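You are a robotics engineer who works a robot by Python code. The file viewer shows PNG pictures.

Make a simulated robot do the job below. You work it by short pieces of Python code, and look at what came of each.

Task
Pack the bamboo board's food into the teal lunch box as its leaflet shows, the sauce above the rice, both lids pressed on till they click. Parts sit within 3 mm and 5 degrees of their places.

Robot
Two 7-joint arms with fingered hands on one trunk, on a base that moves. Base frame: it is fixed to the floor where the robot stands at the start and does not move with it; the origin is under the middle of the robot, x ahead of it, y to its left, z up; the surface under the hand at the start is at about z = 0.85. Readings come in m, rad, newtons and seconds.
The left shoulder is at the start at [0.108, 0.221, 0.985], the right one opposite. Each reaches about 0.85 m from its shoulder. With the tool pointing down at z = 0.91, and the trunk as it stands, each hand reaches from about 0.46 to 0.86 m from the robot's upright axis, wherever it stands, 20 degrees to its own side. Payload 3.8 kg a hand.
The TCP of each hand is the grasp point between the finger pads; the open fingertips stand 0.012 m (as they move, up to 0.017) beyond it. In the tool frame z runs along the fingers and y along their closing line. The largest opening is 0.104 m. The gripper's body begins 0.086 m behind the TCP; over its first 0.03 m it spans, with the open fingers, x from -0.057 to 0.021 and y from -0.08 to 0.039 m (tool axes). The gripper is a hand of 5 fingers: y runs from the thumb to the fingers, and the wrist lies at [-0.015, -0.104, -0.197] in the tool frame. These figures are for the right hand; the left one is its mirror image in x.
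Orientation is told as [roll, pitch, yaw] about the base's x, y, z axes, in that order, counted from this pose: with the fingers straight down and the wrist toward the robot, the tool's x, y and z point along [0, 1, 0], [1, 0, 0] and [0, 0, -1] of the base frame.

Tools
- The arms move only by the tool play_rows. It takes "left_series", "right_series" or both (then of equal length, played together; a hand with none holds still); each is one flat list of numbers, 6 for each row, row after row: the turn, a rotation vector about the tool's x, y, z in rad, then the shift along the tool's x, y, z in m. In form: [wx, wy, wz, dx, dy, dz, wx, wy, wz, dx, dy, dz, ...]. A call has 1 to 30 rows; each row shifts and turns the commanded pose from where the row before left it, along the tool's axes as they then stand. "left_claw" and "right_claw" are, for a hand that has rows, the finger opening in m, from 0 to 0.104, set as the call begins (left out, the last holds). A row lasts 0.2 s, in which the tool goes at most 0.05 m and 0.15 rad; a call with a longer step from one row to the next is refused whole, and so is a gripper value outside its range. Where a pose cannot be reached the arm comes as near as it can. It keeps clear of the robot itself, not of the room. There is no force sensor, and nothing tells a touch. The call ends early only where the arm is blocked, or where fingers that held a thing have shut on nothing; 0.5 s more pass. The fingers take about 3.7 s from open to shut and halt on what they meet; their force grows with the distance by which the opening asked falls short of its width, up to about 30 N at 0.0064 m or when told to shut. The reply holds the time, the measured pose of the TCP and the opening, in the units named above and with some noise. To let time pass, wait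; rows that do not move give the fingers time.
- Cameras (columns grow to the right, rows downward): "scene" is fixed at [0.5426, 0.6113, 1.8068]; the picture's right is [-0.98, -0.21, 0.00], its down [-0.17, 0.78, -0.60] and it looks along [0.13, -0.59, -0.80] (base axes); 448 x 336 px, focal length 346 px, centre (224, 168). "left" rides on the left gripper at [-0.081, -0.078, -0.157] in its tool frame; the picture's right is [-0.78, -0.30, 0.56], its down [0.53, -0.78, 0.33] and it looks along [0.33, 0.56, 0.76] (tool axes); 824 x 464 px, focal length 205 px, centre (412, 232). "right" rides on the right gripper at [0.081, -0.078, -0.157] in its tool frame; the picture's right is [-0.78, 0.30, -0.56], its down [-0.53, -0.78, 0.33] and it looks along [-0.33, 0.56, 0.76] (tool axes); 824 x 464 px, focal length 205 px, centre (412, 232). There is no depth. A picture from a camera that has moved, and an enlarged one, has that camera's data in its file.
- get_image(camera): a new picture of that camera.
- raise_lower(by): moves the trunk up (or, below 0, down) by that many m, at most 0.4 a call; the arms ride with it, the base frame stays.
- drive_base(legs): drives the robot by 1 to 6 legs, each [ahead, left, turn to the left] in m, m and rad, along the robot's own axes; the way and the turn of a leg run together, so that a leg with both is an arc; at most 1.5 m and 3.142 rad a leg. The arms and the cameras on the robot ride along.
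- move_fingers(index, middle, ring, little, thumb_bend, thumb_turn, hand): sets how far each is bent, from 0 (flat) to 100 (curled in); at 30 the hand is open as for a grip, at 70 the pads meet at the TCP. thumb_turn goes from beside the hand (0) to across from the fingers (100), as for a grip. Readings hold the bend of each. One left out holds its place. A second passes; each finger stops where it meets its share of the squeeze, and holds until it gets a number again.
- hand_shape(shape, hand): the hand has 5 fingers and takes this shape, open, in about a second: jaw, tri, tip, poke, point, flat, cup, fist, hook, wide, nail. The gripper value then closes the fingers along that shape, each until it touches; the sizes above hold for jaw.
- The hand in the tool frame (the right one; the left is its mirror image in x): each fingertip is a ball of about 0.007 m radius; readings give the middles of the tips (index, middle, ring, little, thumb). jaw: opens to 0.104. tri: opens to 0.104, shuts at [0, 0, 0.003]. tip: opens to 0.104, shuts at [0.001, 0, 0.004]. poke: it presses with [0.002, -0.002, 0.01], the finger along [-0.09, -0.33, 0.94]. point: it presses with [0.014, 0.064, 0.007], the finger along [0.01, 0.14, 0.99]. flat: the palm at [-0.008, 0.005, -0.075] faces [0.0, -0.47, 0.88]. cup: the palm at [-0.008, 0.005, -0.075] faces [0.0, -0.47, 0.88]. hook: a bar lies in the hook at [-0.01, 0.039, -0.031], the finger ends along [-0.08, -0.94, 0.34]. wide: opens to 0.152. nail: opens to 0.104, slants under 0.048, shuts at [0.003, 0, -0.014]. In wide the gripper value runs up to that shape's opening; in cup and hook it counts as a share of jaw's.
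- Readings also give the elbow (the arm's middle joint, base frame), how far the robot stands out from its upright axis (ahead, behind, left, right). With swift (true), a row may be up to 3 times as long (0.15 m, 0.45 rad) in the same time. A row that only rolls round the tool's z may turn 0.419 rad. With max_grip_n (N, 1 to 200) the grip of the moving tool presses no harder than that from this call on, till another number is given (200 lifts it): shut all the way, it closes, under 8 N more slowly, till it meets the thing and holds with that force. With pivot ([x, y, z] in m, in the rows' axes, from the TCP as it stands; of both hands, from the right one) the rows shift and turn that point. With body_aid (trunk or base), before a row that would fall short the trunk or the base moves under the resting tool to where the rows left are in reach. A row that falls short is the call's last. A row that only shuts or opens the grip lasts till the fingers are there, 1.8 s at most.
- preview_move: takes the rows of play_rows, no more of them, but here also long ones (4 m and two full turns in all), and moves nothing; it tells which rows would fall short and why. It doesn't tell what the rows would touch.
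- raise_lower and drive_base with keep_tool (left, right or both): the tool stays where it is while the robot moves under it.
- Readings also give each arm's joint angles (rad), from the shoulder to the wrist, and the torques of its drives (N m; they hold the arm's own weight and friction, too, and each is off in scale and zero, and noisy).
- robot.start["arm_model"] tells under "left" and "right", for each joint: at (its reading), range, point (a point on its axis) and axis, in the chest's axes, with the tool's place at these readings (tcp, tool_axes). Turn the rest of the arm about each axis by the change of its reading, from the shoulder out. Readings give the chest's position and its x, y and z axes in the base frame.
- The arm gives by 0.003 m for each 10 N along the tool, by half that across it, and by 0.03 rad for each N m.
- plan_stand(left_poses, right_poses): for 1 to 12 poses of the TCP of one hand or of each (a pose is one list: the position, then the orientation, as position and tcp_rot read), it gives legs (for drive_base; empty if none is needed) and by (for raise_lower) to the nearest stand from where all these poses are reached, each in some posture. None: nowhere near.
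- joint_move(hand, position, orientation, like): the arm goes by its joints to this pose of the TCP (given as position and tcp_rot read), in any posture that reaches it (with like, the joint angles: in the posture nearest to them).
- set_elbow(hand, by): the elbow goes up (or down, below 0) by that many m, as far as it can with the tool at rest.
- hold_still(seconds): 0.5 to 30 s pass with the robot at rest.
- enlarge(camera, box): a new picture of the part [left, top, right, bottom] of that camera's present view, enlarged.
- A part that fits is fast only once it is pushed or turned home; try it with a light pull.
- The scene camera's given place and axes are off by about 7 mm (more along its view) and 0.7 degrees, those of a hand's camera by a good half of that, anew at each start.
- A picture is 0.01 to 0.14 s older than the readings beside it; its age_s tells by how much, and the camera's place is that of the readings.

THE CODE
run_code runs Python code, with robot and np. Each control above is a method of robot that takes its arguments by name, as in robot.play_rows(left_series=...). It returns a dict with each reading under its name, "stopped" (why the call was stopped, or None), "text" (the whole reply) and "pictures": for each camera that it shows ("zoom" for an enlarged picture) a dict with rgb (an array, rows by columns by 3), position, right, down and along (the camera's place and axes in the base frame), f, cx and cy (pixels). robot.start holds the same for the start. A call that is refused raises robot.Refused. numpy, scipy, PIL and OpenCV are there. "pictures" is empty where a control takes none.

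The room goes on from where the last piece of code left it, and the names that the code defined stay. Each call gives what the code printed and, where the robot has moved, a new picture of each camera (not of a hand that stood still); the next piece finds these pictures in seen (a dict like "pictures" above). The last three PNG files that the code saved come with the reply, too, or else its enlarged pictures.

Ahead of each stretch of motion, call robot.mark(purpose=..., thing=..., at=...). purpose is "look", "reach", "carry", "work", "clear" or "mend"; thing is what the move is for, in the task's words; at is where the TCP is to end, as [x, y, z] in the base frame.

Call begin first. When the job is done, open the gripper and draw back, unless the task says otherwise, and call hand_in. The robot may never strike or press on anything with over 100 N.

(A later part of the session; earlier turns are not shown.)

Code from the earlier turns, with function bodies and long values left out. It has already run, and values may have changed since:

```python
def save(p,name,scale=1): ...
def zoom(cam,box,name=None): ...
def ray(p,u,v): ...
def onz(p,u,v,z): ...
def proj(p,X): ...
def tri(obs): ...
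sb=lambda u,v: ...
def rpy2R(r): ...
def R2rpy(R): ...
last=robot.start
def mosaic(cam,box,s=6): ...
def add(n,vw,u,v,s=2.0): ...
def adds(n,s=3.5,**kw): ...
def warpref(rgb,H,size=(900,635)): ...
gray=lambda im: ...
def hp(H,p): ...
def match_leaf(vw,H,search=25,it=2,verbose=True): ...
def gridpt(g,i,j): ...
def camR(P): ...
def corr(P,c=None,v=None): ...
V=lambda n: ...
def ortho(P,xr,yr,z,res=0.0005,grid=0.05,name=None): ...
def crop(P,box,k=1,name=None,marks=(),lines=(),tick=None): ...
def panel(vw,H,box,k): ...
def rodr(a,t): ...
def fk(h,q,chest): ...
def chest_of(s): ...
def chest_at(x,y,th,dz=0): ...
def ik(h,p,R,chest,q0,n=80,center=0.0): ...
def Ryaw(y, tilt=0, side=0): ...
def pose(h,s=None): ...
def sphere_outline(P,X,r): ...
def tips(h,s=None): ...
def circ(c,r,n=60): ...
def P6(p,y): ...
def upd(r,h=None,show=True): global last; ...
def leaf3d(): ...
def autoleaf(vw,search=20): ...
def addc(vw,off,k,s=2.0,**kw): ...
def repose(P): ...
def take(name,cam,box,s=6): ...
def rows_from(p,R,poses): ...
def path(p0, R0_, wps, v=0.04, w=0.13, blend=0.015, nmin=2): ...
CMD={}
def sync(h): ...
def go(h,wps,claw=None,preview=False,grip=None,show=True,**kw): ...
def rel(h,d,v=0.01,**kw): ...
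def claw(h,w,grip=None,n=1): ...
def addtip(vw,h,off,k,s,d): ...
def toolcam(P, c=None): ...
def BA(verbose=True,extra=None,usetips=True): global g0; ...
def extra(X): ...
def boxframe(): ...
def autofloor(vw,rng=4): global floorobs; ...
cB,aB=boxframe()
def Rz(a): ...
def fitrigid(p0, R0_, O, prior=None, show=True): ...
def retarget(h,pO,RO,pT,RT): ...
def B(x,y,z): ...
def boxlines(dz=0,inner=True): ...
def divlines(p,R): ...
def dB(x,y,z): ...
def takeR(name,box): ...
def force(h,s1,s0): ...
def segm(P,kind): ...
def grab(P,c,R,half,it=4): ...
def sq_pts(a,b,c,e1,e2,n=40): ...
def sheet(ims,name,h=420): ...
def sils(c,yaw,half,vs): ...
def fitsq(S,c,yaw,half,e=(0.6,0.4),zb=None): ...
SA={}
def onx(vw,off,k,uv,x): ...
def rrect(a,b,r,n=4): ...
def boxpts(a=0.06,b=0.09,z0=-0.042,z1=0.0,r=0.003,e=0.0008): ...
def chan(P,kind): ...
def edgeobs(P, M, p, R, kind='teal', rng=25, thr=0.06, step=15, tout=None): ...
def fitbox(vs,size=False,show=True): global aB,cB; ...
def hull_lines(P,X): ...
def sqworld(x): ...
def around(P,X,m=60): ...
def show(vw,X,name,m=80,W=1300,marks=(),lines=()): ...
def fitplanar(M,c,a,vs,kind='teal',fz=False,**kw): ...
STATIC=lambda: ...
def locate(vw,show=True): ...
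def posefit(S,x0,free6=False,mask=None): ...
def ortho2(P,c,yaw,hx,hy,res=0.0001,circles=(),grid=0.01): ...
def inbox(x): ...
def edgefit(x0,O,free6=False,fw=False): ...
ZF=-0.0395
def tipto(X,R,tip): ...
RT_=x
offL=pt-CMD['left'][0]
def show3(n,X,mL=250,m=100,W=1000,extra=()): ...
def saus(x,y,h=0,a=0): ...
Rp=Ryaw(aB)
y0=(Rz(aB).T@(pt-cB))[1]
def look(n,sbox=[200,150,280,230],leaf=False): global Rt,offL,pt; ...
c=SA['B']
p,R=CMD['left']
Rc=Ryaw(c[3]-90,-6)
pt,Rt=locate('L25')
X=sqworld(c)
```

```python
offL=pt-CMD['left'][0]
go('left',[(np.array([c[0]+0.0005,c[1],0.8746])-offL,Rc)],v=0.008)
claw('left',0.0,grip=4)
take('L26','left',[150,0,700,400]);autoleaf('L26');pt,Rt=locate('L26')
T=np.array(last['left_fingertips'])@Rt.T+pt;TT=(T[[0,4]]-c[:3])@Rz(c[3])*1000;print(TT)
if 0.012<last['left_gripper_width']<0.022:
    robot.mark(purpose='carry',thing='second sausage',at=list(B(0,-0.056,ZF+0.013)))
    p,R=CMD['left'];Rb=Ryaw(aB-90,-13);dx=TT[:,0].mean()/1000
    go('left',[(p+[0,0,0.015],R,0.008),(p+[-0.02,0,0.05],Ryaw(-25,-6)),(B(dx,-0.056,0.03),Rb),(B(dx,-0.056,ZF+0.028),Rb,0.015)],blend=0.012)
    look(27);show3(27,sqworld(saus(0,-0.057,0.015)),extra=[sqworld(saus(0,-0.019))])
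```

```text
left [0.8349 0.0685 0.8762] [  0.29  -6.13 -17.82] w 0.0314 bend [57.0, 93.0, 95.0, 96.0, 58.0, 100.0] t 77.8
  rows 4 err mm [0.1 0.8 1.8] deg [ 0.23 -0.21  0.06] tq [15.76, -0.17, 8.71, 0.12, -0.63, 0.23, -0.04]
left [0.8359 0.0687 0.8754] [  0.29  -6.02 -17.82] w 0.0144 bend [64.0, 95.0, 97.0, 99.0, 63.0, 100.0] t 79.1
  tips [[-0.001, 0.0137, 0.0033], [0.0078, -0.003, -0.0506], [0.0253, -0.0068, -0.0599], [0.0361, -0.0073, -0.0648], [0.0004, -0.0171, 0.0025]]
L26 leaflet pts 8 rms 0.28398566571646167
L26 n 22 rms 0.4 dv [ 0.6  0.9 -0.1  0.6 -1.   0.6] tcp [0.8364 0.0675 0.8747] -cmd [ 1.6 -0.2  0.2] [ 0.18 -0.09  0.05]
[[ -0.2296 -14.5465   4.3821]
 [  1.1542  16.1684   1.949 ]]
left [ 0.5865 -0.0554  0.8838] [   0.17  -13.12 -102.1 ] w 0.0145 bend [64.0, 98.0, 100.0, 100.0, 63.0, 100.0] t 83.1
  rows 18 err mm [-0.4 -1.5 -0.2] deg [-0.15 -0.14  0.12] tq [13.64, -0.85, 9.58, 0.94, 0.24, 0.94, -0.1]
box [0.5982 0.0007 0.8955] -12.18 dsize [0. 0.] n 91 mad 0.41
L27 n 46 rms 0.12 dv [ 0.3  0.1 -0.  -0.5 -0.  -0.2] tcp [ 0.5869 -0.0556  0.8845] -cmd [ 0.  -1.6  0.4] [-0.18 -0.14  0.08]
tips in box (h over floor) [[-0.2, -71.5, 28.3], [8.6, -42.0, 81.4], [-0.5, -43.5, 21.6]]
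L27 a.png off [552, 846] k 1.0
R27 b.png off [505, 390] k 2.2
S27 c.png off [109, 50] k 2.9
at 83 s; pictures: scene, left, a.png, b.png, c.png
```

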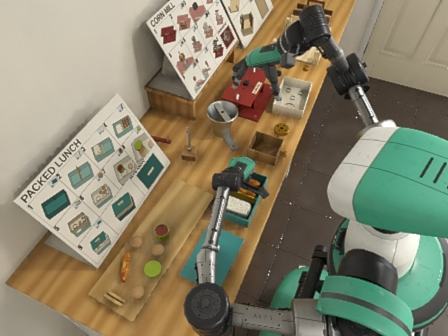

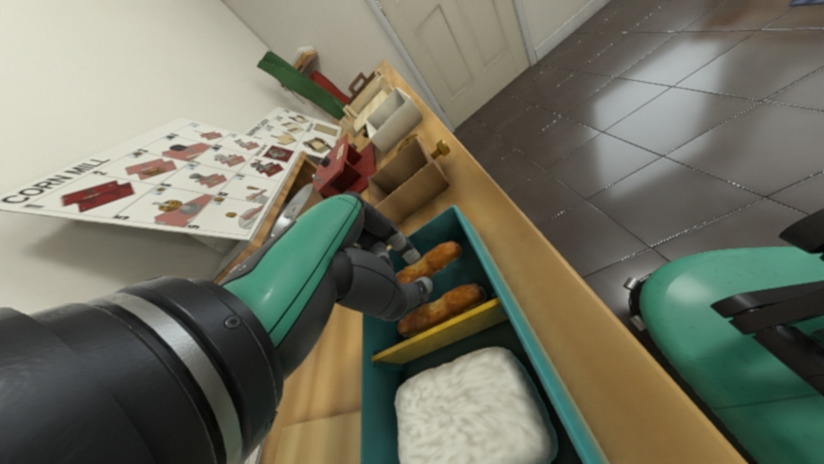

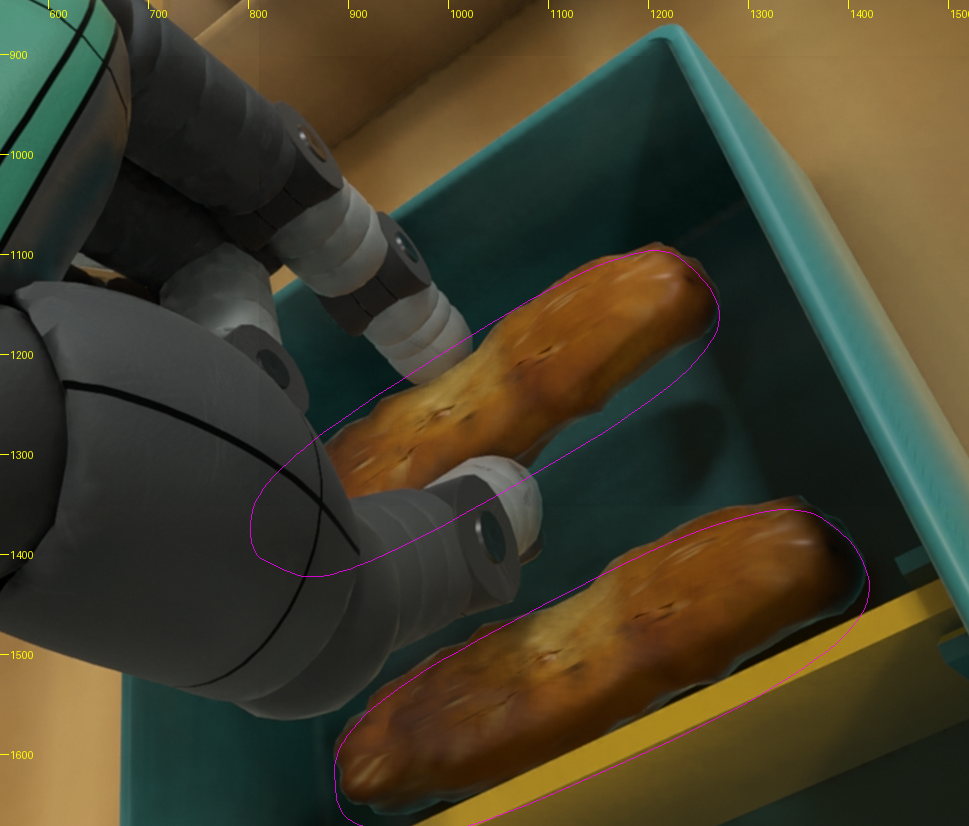

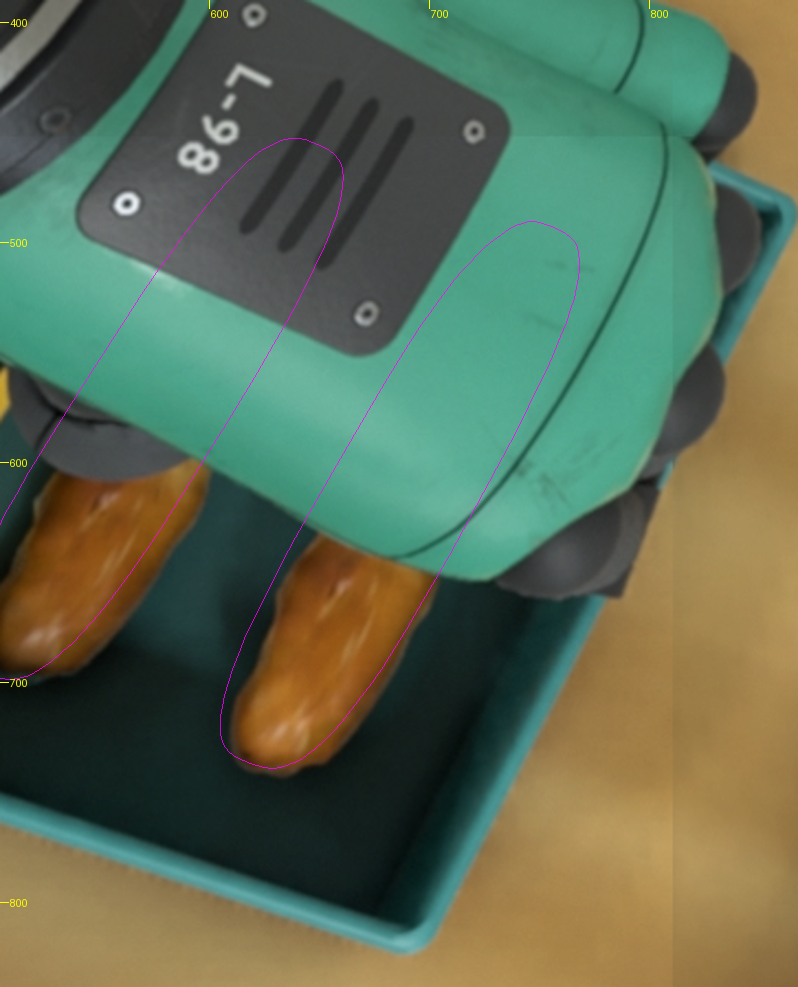

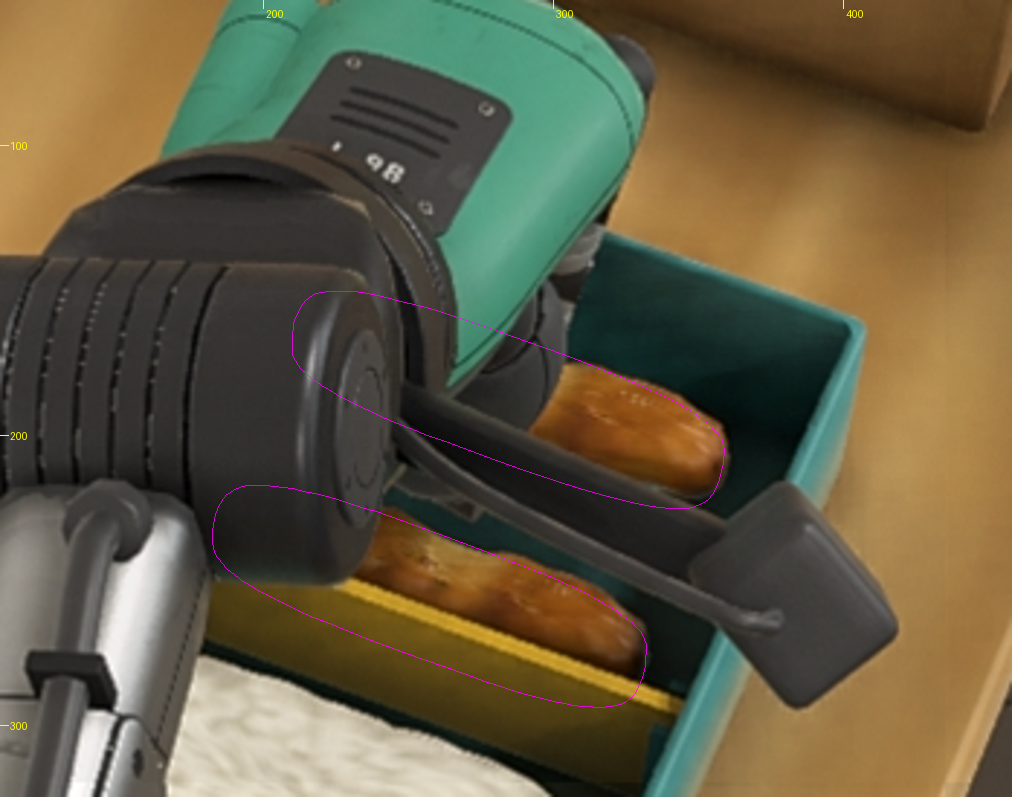

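```python
rel('left',dB(0.0008,0.0003,-0.008),v=0.005)
robot.mark(purpose='clear',thing='second sausage',at=list(B(0,-0.056,ZF+0.045)))
claw('left',0.0235)
robot.mark(purpose='reach',thing='second sausage',at=list(B(0,-0.040,ZF+0.0135)))
p,R=CMD['left'];Rp=Ryaw(aB)
rel('left',dB(0,0.002,0.024),v=0.015)
go('left',[(B(0,-0.041,ZF+0.044)-[0.001,-0.0005,0],Ryaw(aB-10)),(B(0,-0.040,ZF+0.033)-[0.001,-0.0005,0],Rp)],claw=0.04,blend=0.006)
look(28,leaf=True);show3(28,sqworld(saus(0,-0.058)),extra=[sqworld(saus(0,-0.019))])
sheet([ortho2(V(v),B(0,-0.04,ZF+0.0072),aB,0.065,0.055,grid=0.005) for v in('R25','S28')],'b.png',1050)
```

```text
left [ 0.588  -0.0553  0.8779] [   0.06  -13.12 -102.1 ] w 0.0148 bend [64.0, 98.0, 100.0, 100.0, 63.0, 100.0] t 83.8
  rows 2 err mm [ 0.2 -1.5  1.9] deg [-0.13 -0.03  0.1 ] tq [13.62, -1.52, 9.05, 1.02, 0.28, 0.94, -0.08]
left [ 0.5879 -0.0551  0.8781] [   0.06  -13.12 -102.1 ] w 0.0233 bend [60.0, 97.0, 99.0, 100.0, 61.0, 100.0] t 85.3
  tips [[-0.0003, 0.0191, 0.0041], [0.0075, -0.0032, -0.0533], [0.0247, -0.0061, -0.0606], [0.0364, -0.0071, -0.0676], [-0.0005, -0.0202, 0.0033]]
left [ 0.5891 -0.0516  0.9012] [   0.06  -13.06 -102.1 ] w 0.0233 bend [59.0, 95.0, 96.0, 97.0, 61.0, 100.0] t 86.4
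  rows 3 err mm [0.9 0.3 1.2] deg [-0.07 -0.04  0.1 ] tq [14.18, -0.56, 9.28, 1.3, 0.35, 0.83, -0.07]
left [ 0.5892 -0.0385  0.8898] [ -0.17  -0.06 -12.15] w 0.0376 bend [54.0, 93.0, 95.0, 96.0, 55.0, 100.0] t 89.8
  rows 15 err mm [ 0.4 -0.6  0.8] deg [-0.18 -0.02  0.04] tq [12.42, -0.13, 8.21, -0.34, -0.67, -0.28, -0.05]
box [ 0.5984 -0.0006  0.8955] -12.02 dsize [0. 0.] n 140 mad 0.7
L28 leaflet pts 16 rms 0.12020379693718151
L28 n 55 rms 0.69 dv [ 0.8  0.7  0.6  1.2 -0.8  1. ] tcp [ 0.5899 -0.04    0.8886] -cmd [ 1.1 -2.  -0.5] [-0.22  0.02 -0.05]
tips in box (h over floor) [[26.8, -40.0, 28.7], [-4.0, -31.3, 79.5], [-26.1, -39.8, 29.7]]
L28 a.png off [1686, 1126] k 1.0
R28 b.png off [508, 397] k 2.3
S28 c.png off [109, 63] k 2.9
at 90 s; pictures: scene, left, a.png, c.png, b.png
```

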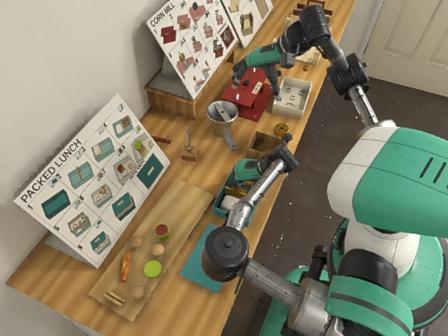

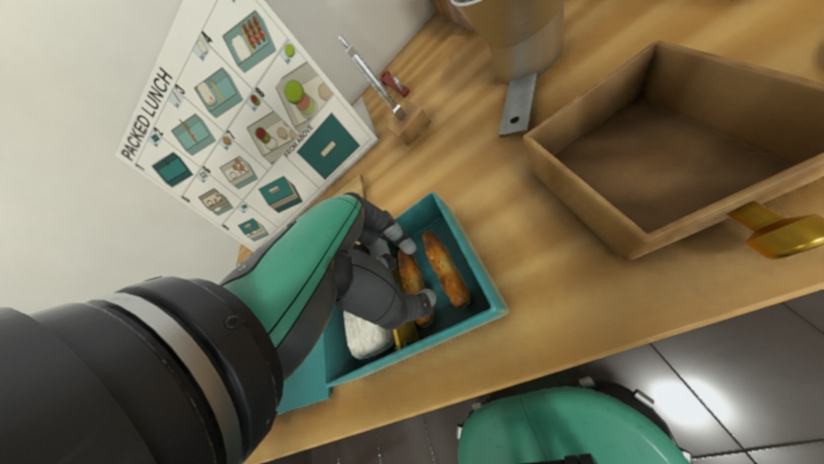

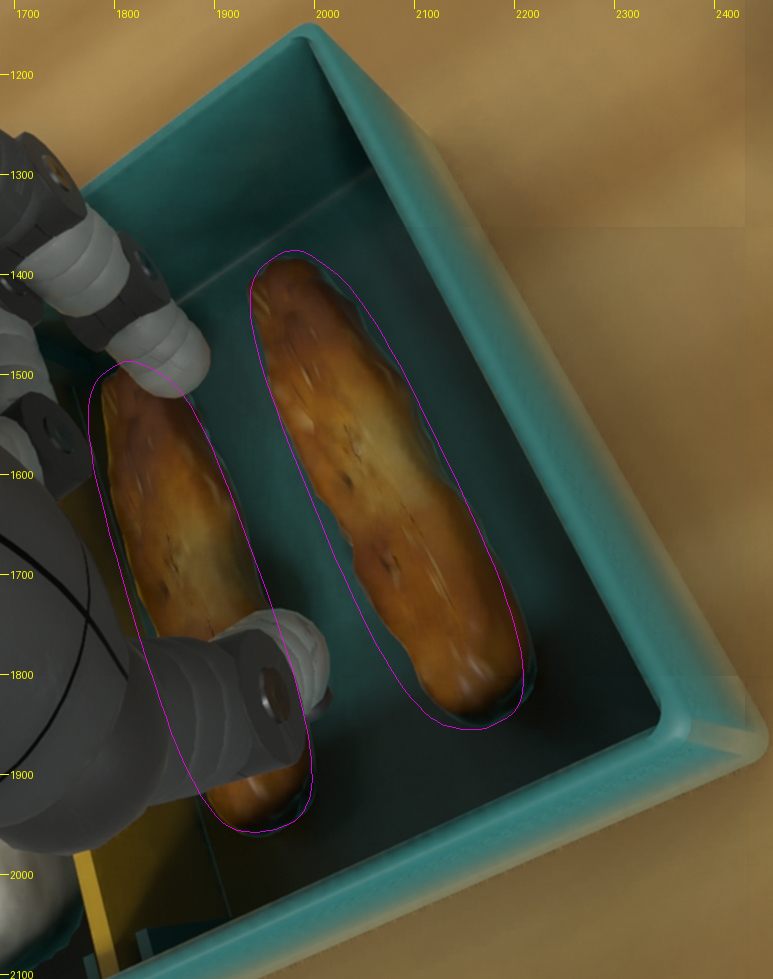

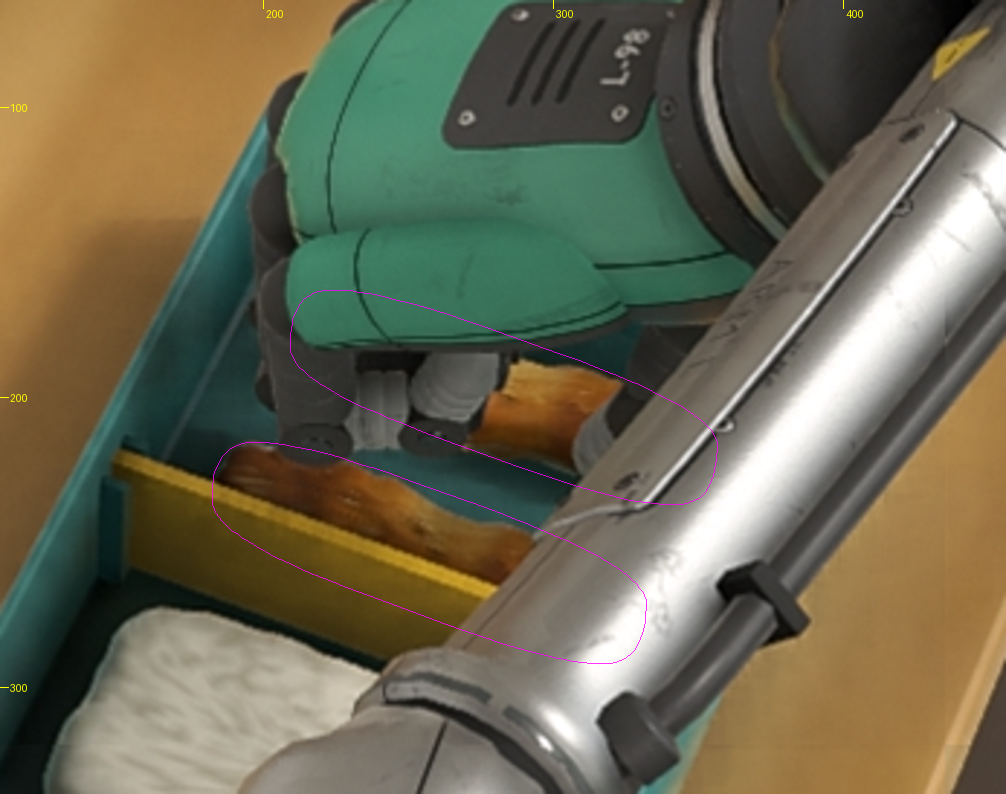

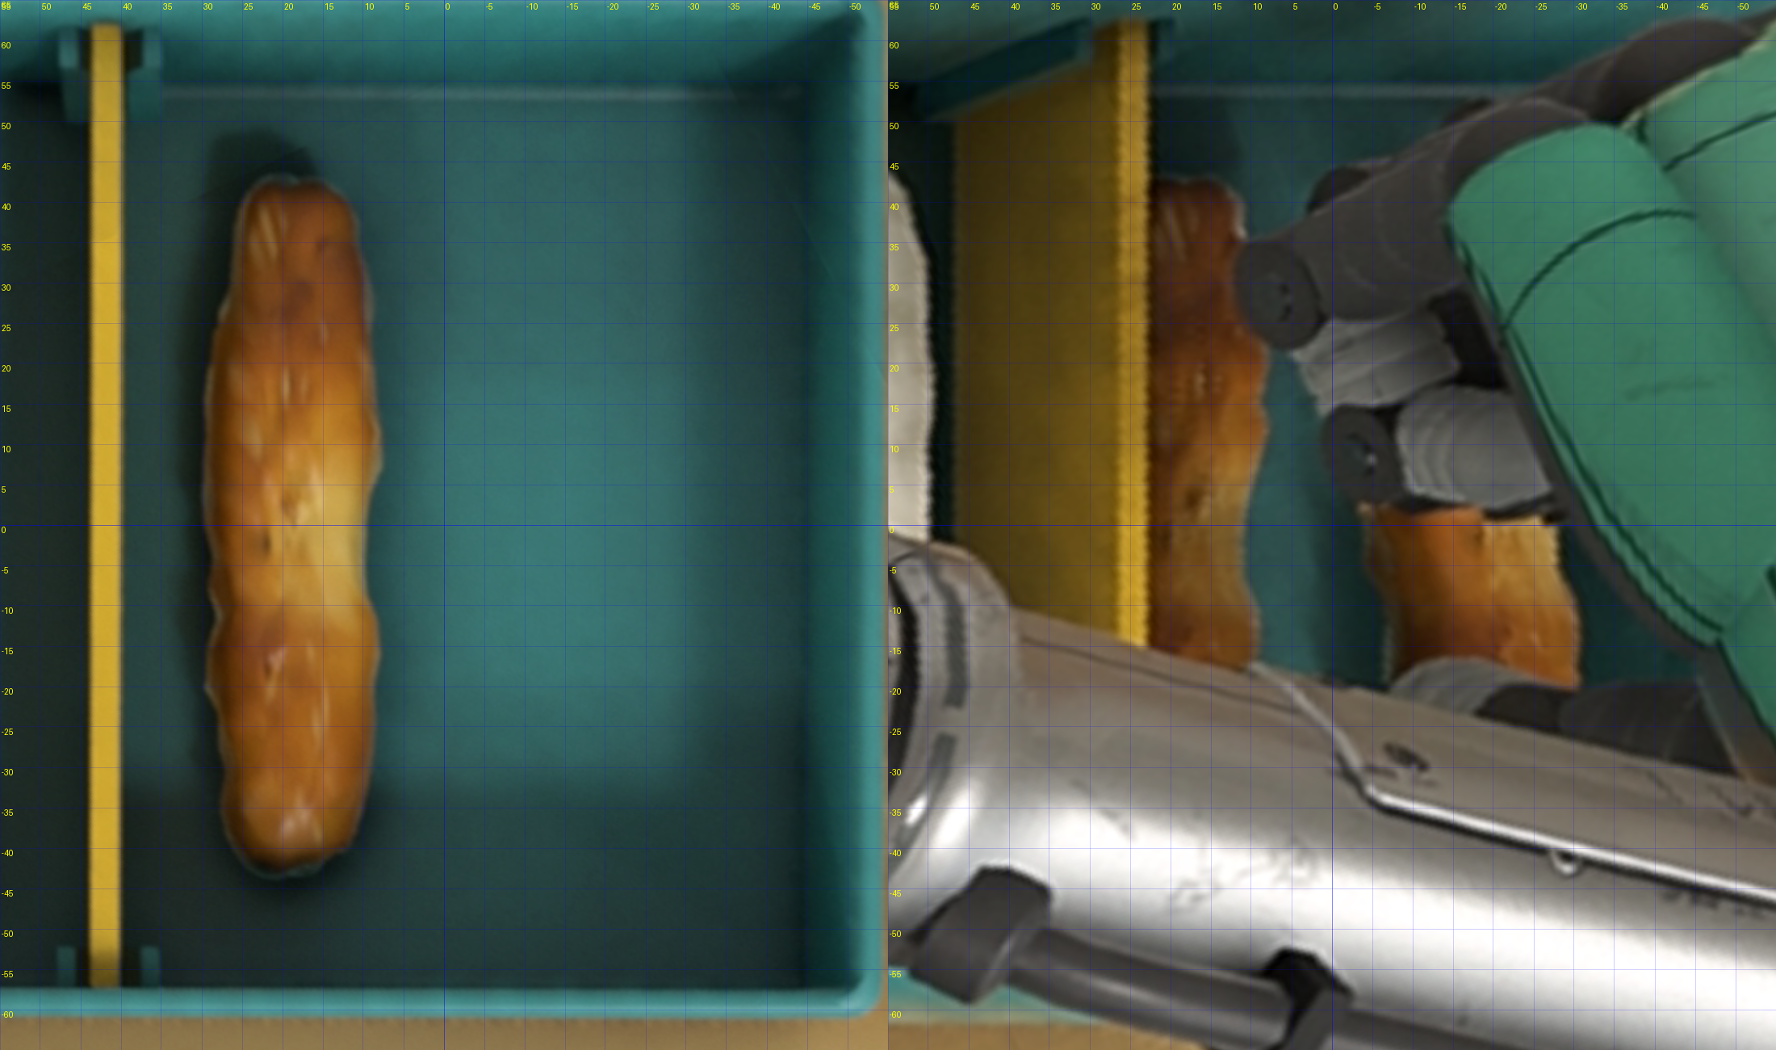

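```python
robot.mark(purpose='work',thing='second sausage',at=list(B(0,-0.0565,ZF+0.0135)))
oo=np.array([0.001,-0.0012,-0.0005])
go('left',[(B(0,-0.0405,ZF+0.0138)-oo,Rp,0.008),(B(-0.0003,-0.0565,ZF+0.0138)-oo,Rp,0.004)],blend=0.003)
look(29,leaf=True);show3(29,sqworld(saus(0,-0.071)),extra=[sqworld(saus(0,-0.019))])
```

```text
left [ 0.5875 -0.0552  0.8708] [ -0.23   0.   -12.26] w 0.0376 bend [54.0, 93.0, 95.0, 96.0, 55.0, 100.0] t 91.5
  rows 7 err mm [ 2.1 -0.6  0.5] deg [-0.22  0.05 -0.08] tq [12.23, -0.39, 8.36, -0.2, -0.67, -0.1, -0.08]
box [ 0.5984 -0.0005  0.8955] -11.96 dsize [0. 0.] n 143 mad 0.74
L29 leaflet pts 16 rms 0.1380657153355501
L29 n 47 rms 0.36 dv [ 0.6 -0.3  0.9  0.7 -0.   0.1] tcp [ 0.587  -0.0555  0.8705] -cmd [ 1.7 -1.   0.2] [-0.18  0.02 -0.14]
tips in box (h over floor) [[27.2, -56.0, 10.7], [-3.6, -47.2, 61.4], [-27.6, -56.3, 11.7]]
L29 a.png off [1617, 1100] k 1.0
R29 b.png off [545, 411] k 2.3
S29 c.png off [117, 46] k 2.9
at 92 s; pictures: scene, left, a.png, b.png, c.png
```

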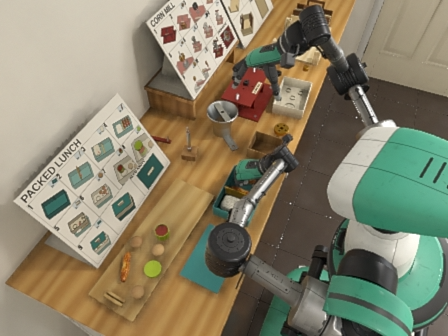

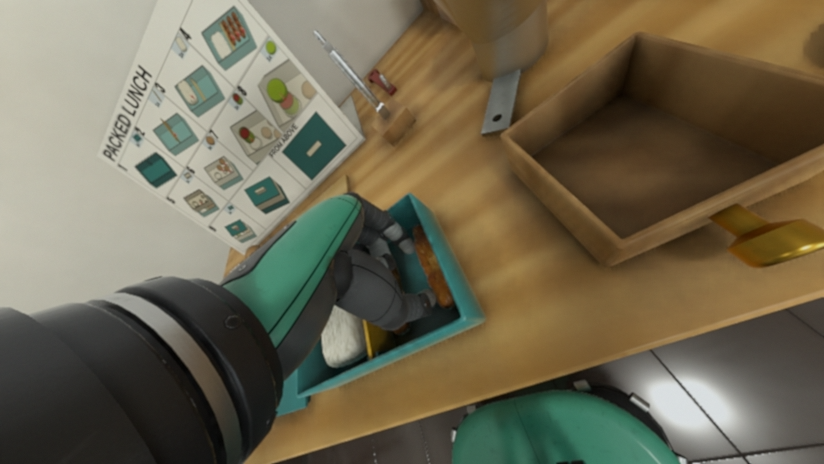

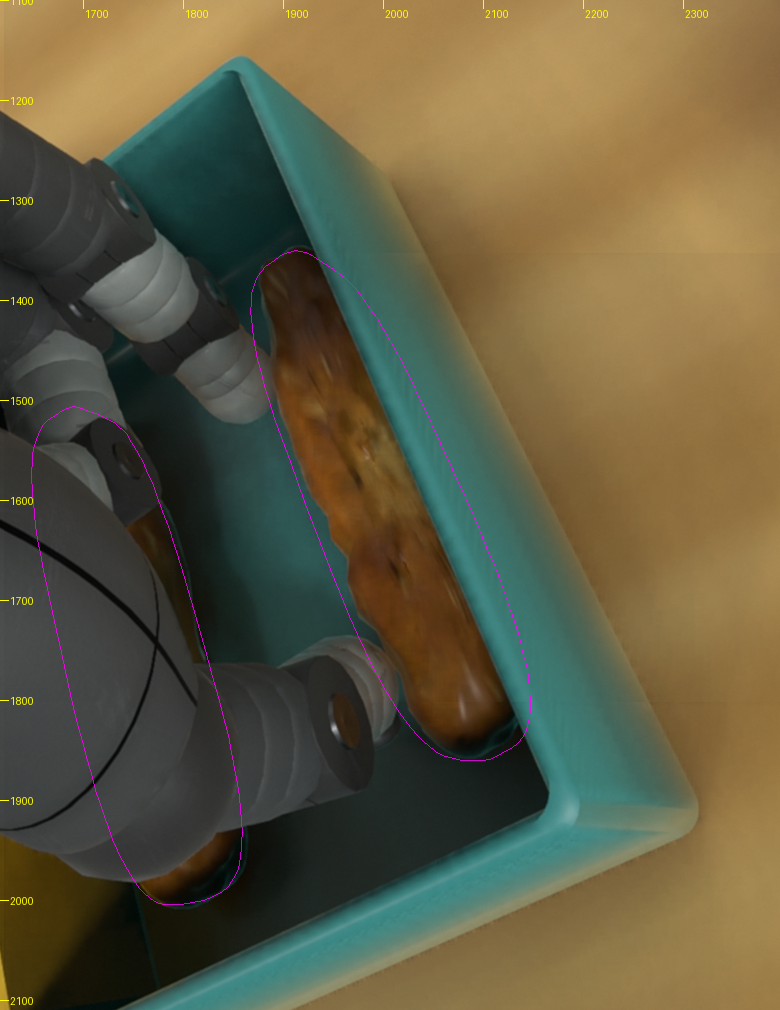

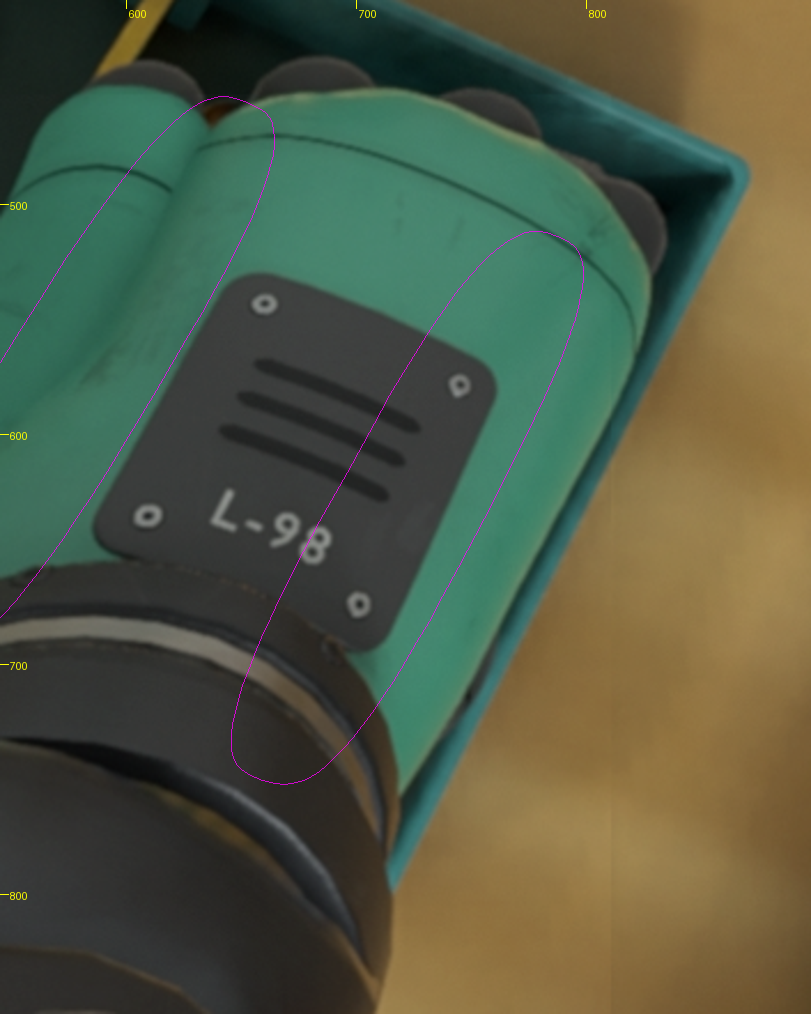

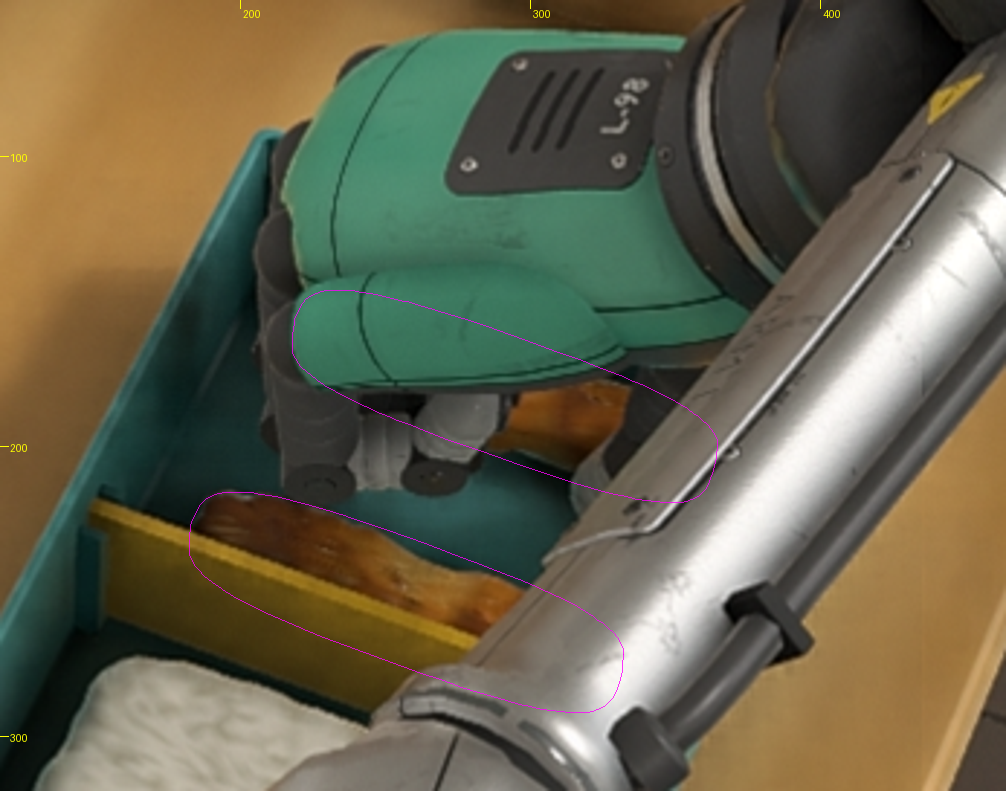

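```python
c=SA['A'];robot.mark(purpose='reach',thing='third sausage',at=[c[0],c[1],0.8735])
p,R=CMD['left'];Rc=Ryaw(c[3]-90)
go('left',[(p+dB(0,0.005,0.004),R,0.006),(p+dB(0,0.008,0.055),R),((c[0]-0.02,c[1]-0.02,0.925),Rc),((c[0]-0.0015,c[1],0.897),Rc)],claw=0.033,blend=0.008)
take('L30','left',[150,0,700,400]);autoleaf('L30');takeR('R30',[190,200,345,345]);take('S30','scene',[200,150,280,230]);fitbox(['R30','S30']);pt,Rt=locate('L30');print(last['left_fingertips'])
sheet([ortho2(V('R30'),B(0,0,ZF+0.009),aB,0.065,0.095,grid=0.005)],'b.png',1230)
X=sqworld(c);show('L30',X,'a.png',m=250,lines=[hull_lines(V('L30'),X)],W=1000)
```

```text
left [0.8742 0.2982 0.8975] [-0.23  0.23 11.34] w 0.0341 bend [57.0, 93.0, 95.0, 96.0, 56.0, 100.0] t 95.4
  rows 17 err mm [ 0.4 -0.9  0.5] deg [-0.27  0.18 -0.07] tq [14.23, -1.17, 8.87, 0.3, -0.65, 0.16, -0.08]
L30 leaflet pts 4 rms 11.987418460629058
box [ 0.5982 -0.0007  0.8955] -12.02 dsize [0. 0.] n 184 mad 0.65
L30 n 14 rms 0.6 dv [-0.2 -0.1 -0.2 -1.2 -0.3  1.7] tcp [0.8753 0.2999 0.8969] -cmd [ 1.6  0.7 -0.1] [-0.25  0.17 -0.04]
[[0.0, 0.0245, 0.0039], [0.0088, -0.0039, -0.047], [0.0253, -0.0069, -0.0549], [0.0357, -0.0079, -0.0623], [0.0003, -0.0241, 0.0035]]
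L30 a.png off [1232, 1243] k 1.1
at 95 s; pictures: scene, left, b.png, a.png
```

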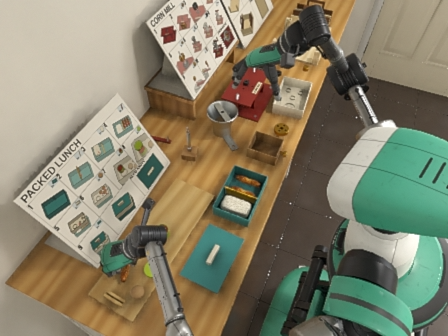

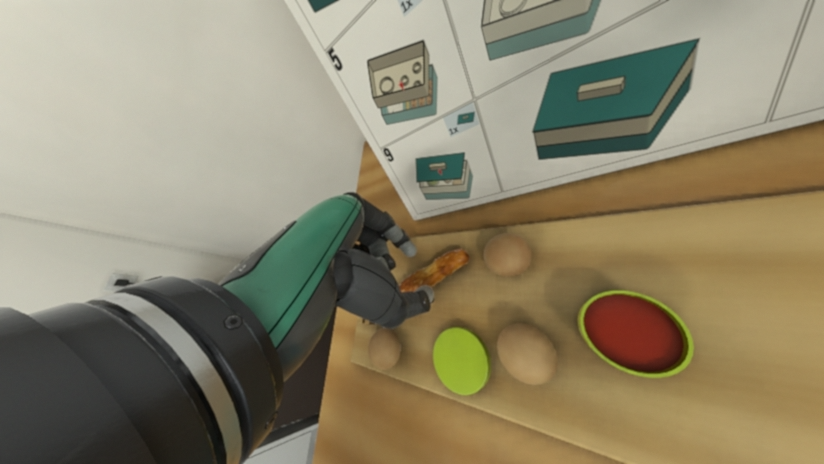

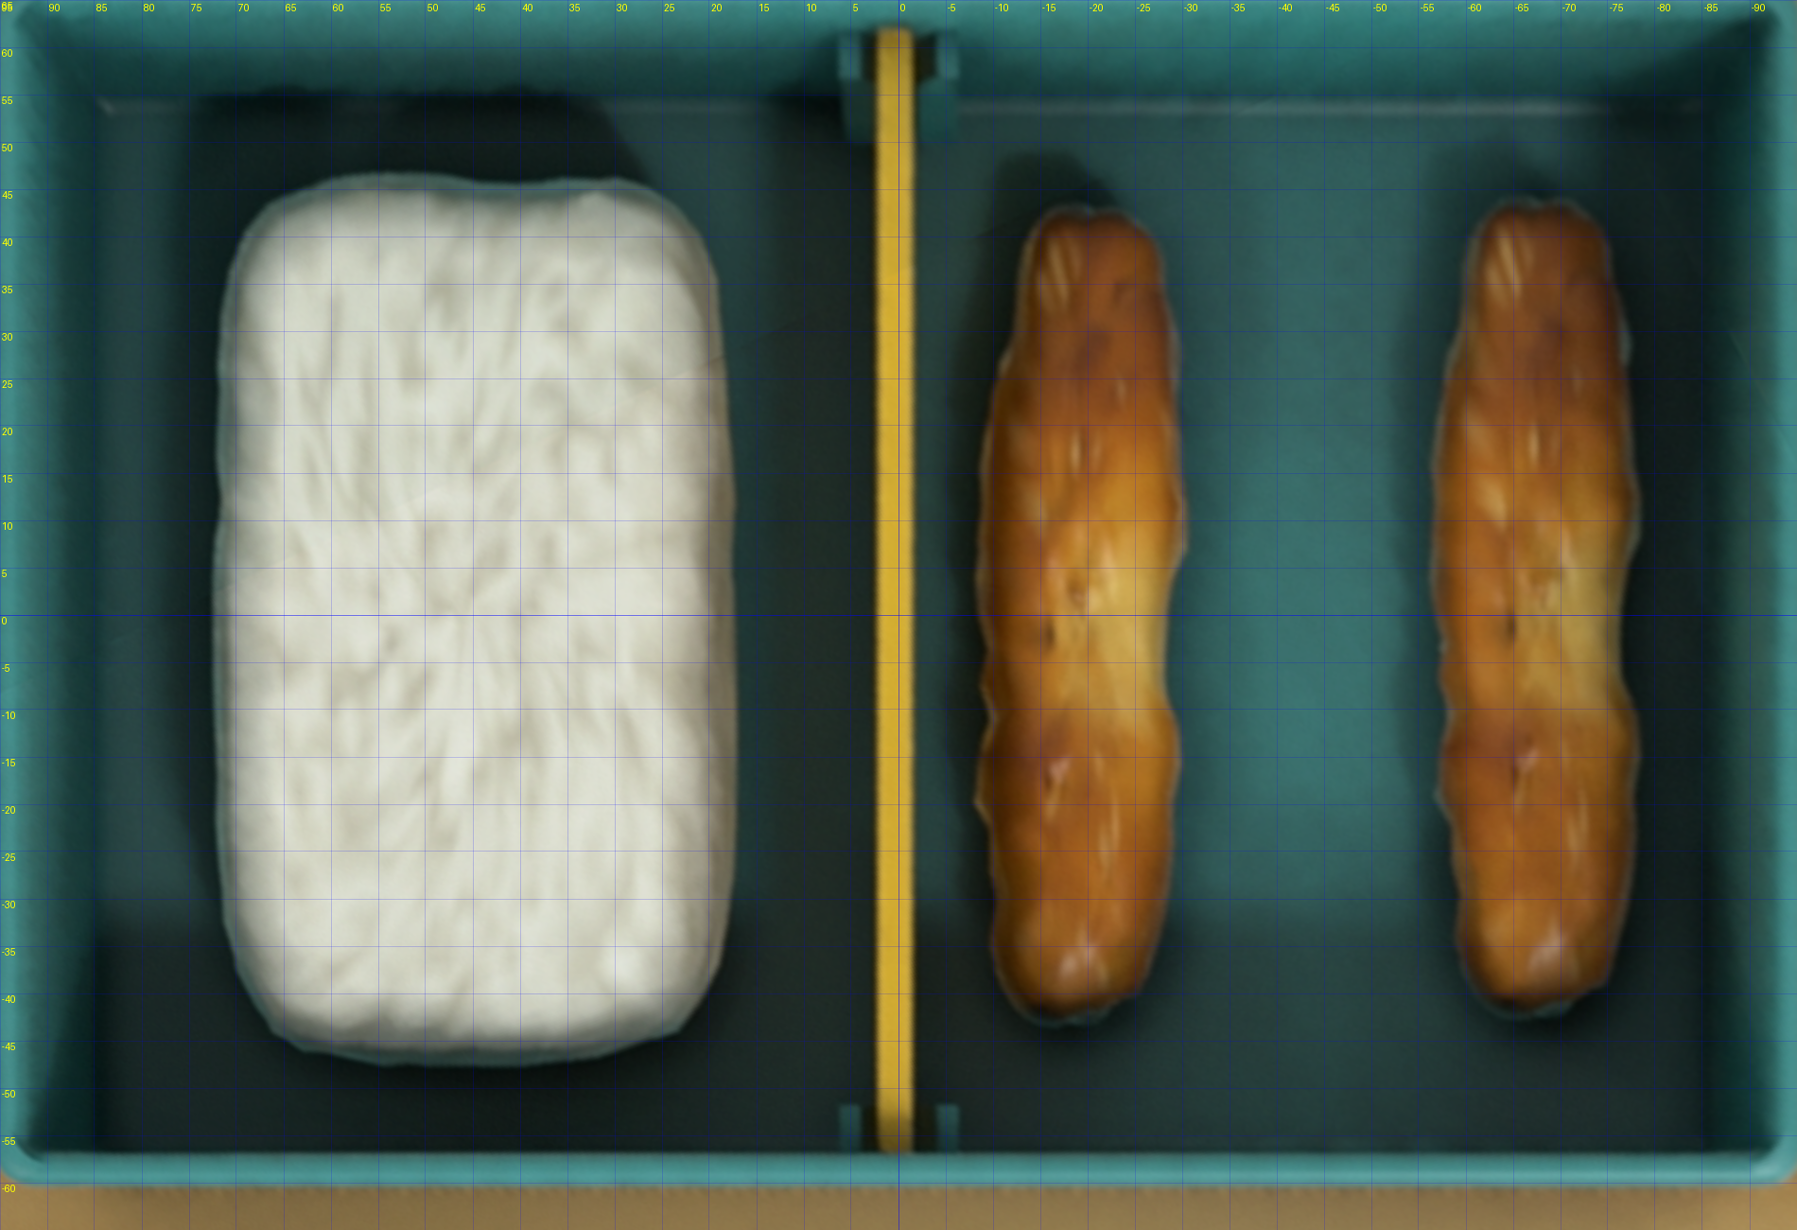

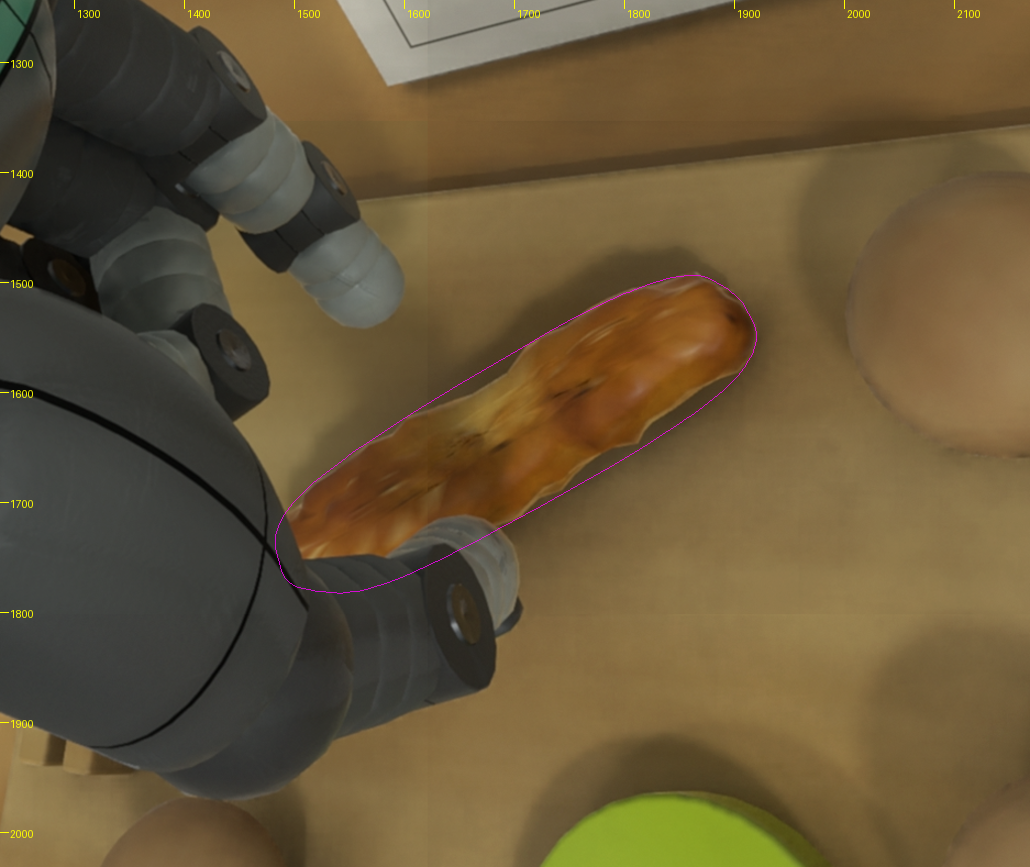

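```python
offL=pt-CMD['left'][0]
go('left',[(np.array([c[0]+0.0005,c[1],0.8737])-offL,Rc)],v=0.008)
claw('left',0.0,grip=4)
take('L31','left',[250,0,824,464]);autoleaf('L31');pt,Rt=locate('L31')
T=np.array(last['left_fingertips'])@Rt.T+pt;TT=(T[[0,4]]-c[:3])@Rz(c[3])*1000;print(TT)
if 0.012<last['left_gripper_width']<0.022:
    robot.mark(purpose='carry',thing='third sausage',at=list(B(0,-0.045,ZF+0.024)))
    p,R=CMD['left'];Rb=Ryaw(aB-90,15);dx=TT[:,0].mean()/1000
    go('left',[(p+[0,0,0.015],R,0.008),(p+[-0.01,0,0.055],Ryaw(5)),(B(dx,-0.041,0.03),Ryaw(aB-90,10)),(B(dx,-0.041,ZF+0.032),Rb,0.015)],blend=0.012)
    look(32);show3(32,sqworld(saus(0,-0.041,0.02)),extra=[sqworld(saus(0,-0.019)),sqworld(saus(0,-0.071))],m=150)
```

```text
left [0.875  0.2993 0.8759] [-0.23  0.23 11.34] w 0.0341 bend [57.0, 93.0, 95.0, 96.0, 56.0, 100.0] t 96.6
  rows 4 err mm [0.8 0.9 2.1] deg [-0.27  0.18 -0.07] tq [13.91, -1.66, 8.53, -0.13, -0.64, 0.25, -0.02]
left [0.875  0.2992 0.8762] [-0.23  0.23 11.34] w 0.0134 bend [64.0, 95.0, 97.0, 99.0, 63.0, 100.0] t 98.1
  tips [[-0.0011, 0.0119, 0.0042], [0.0088, -0.004, -0.0502], [0.0247, -0.0069, -0.0591], [0.0359, -0.0071, -0.0643], [-0.0001, -0.0167, 0.0032]]
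L31 leaflet pts 4 rms 5.374970653264847
L31 n 14 rms 0.57 dv [ 0.1 -0.3  0.7  0.1 -0.5  1.5] tcp [0.8761 0.2995 0.875 ] -cmd [2.  1.1 1.3] [-0.2   0.15 -0.05]
[[ -0.9425 -12.8151   2.8044]
 [  0.0856  15.7805   3.8971]]
left [ 0.5899 -0.0411  0.89  ] [   0.29   14.9  -101.93] w 0.0138 bend [63.0, 98.0, 100.0, 100.0, 63.0, 100.0] t 102.9
  rows 22 err mm [ 0.7 -0.4  2. ] deg [-0.16 -0.25  0.02] tq [14.06, 0.18, 8.79, 0.5, 0.09, 0.54, -0.01]
box [ 0.5982 -0.0003  0.8955] -11.99 dsize [0. 0.] n 98 mad 0.27
L32 n 65 rms 0.39 dv [ 1.2  1.  -0.5  1.  -0.7  1.1] tcp [ 0.5885 -0.0416  0.888 ] -cmd [-0.7 -0.8 -0.1] [-0.15 -0.12  0.04]
tips in box (h over floor) [[-1.0, -54.8, 22.9], [7.8, -54.4, 86.3], [-1.8, -25.4, 32.9]]
L32 a.png off [536, 848] k 1.0
R32 b.png off [411, 320] k 1.8
S32 c.png off [49, 15] k 2.2
at 103 s; pictures: scene, left, a.png, b.png, c.png
```

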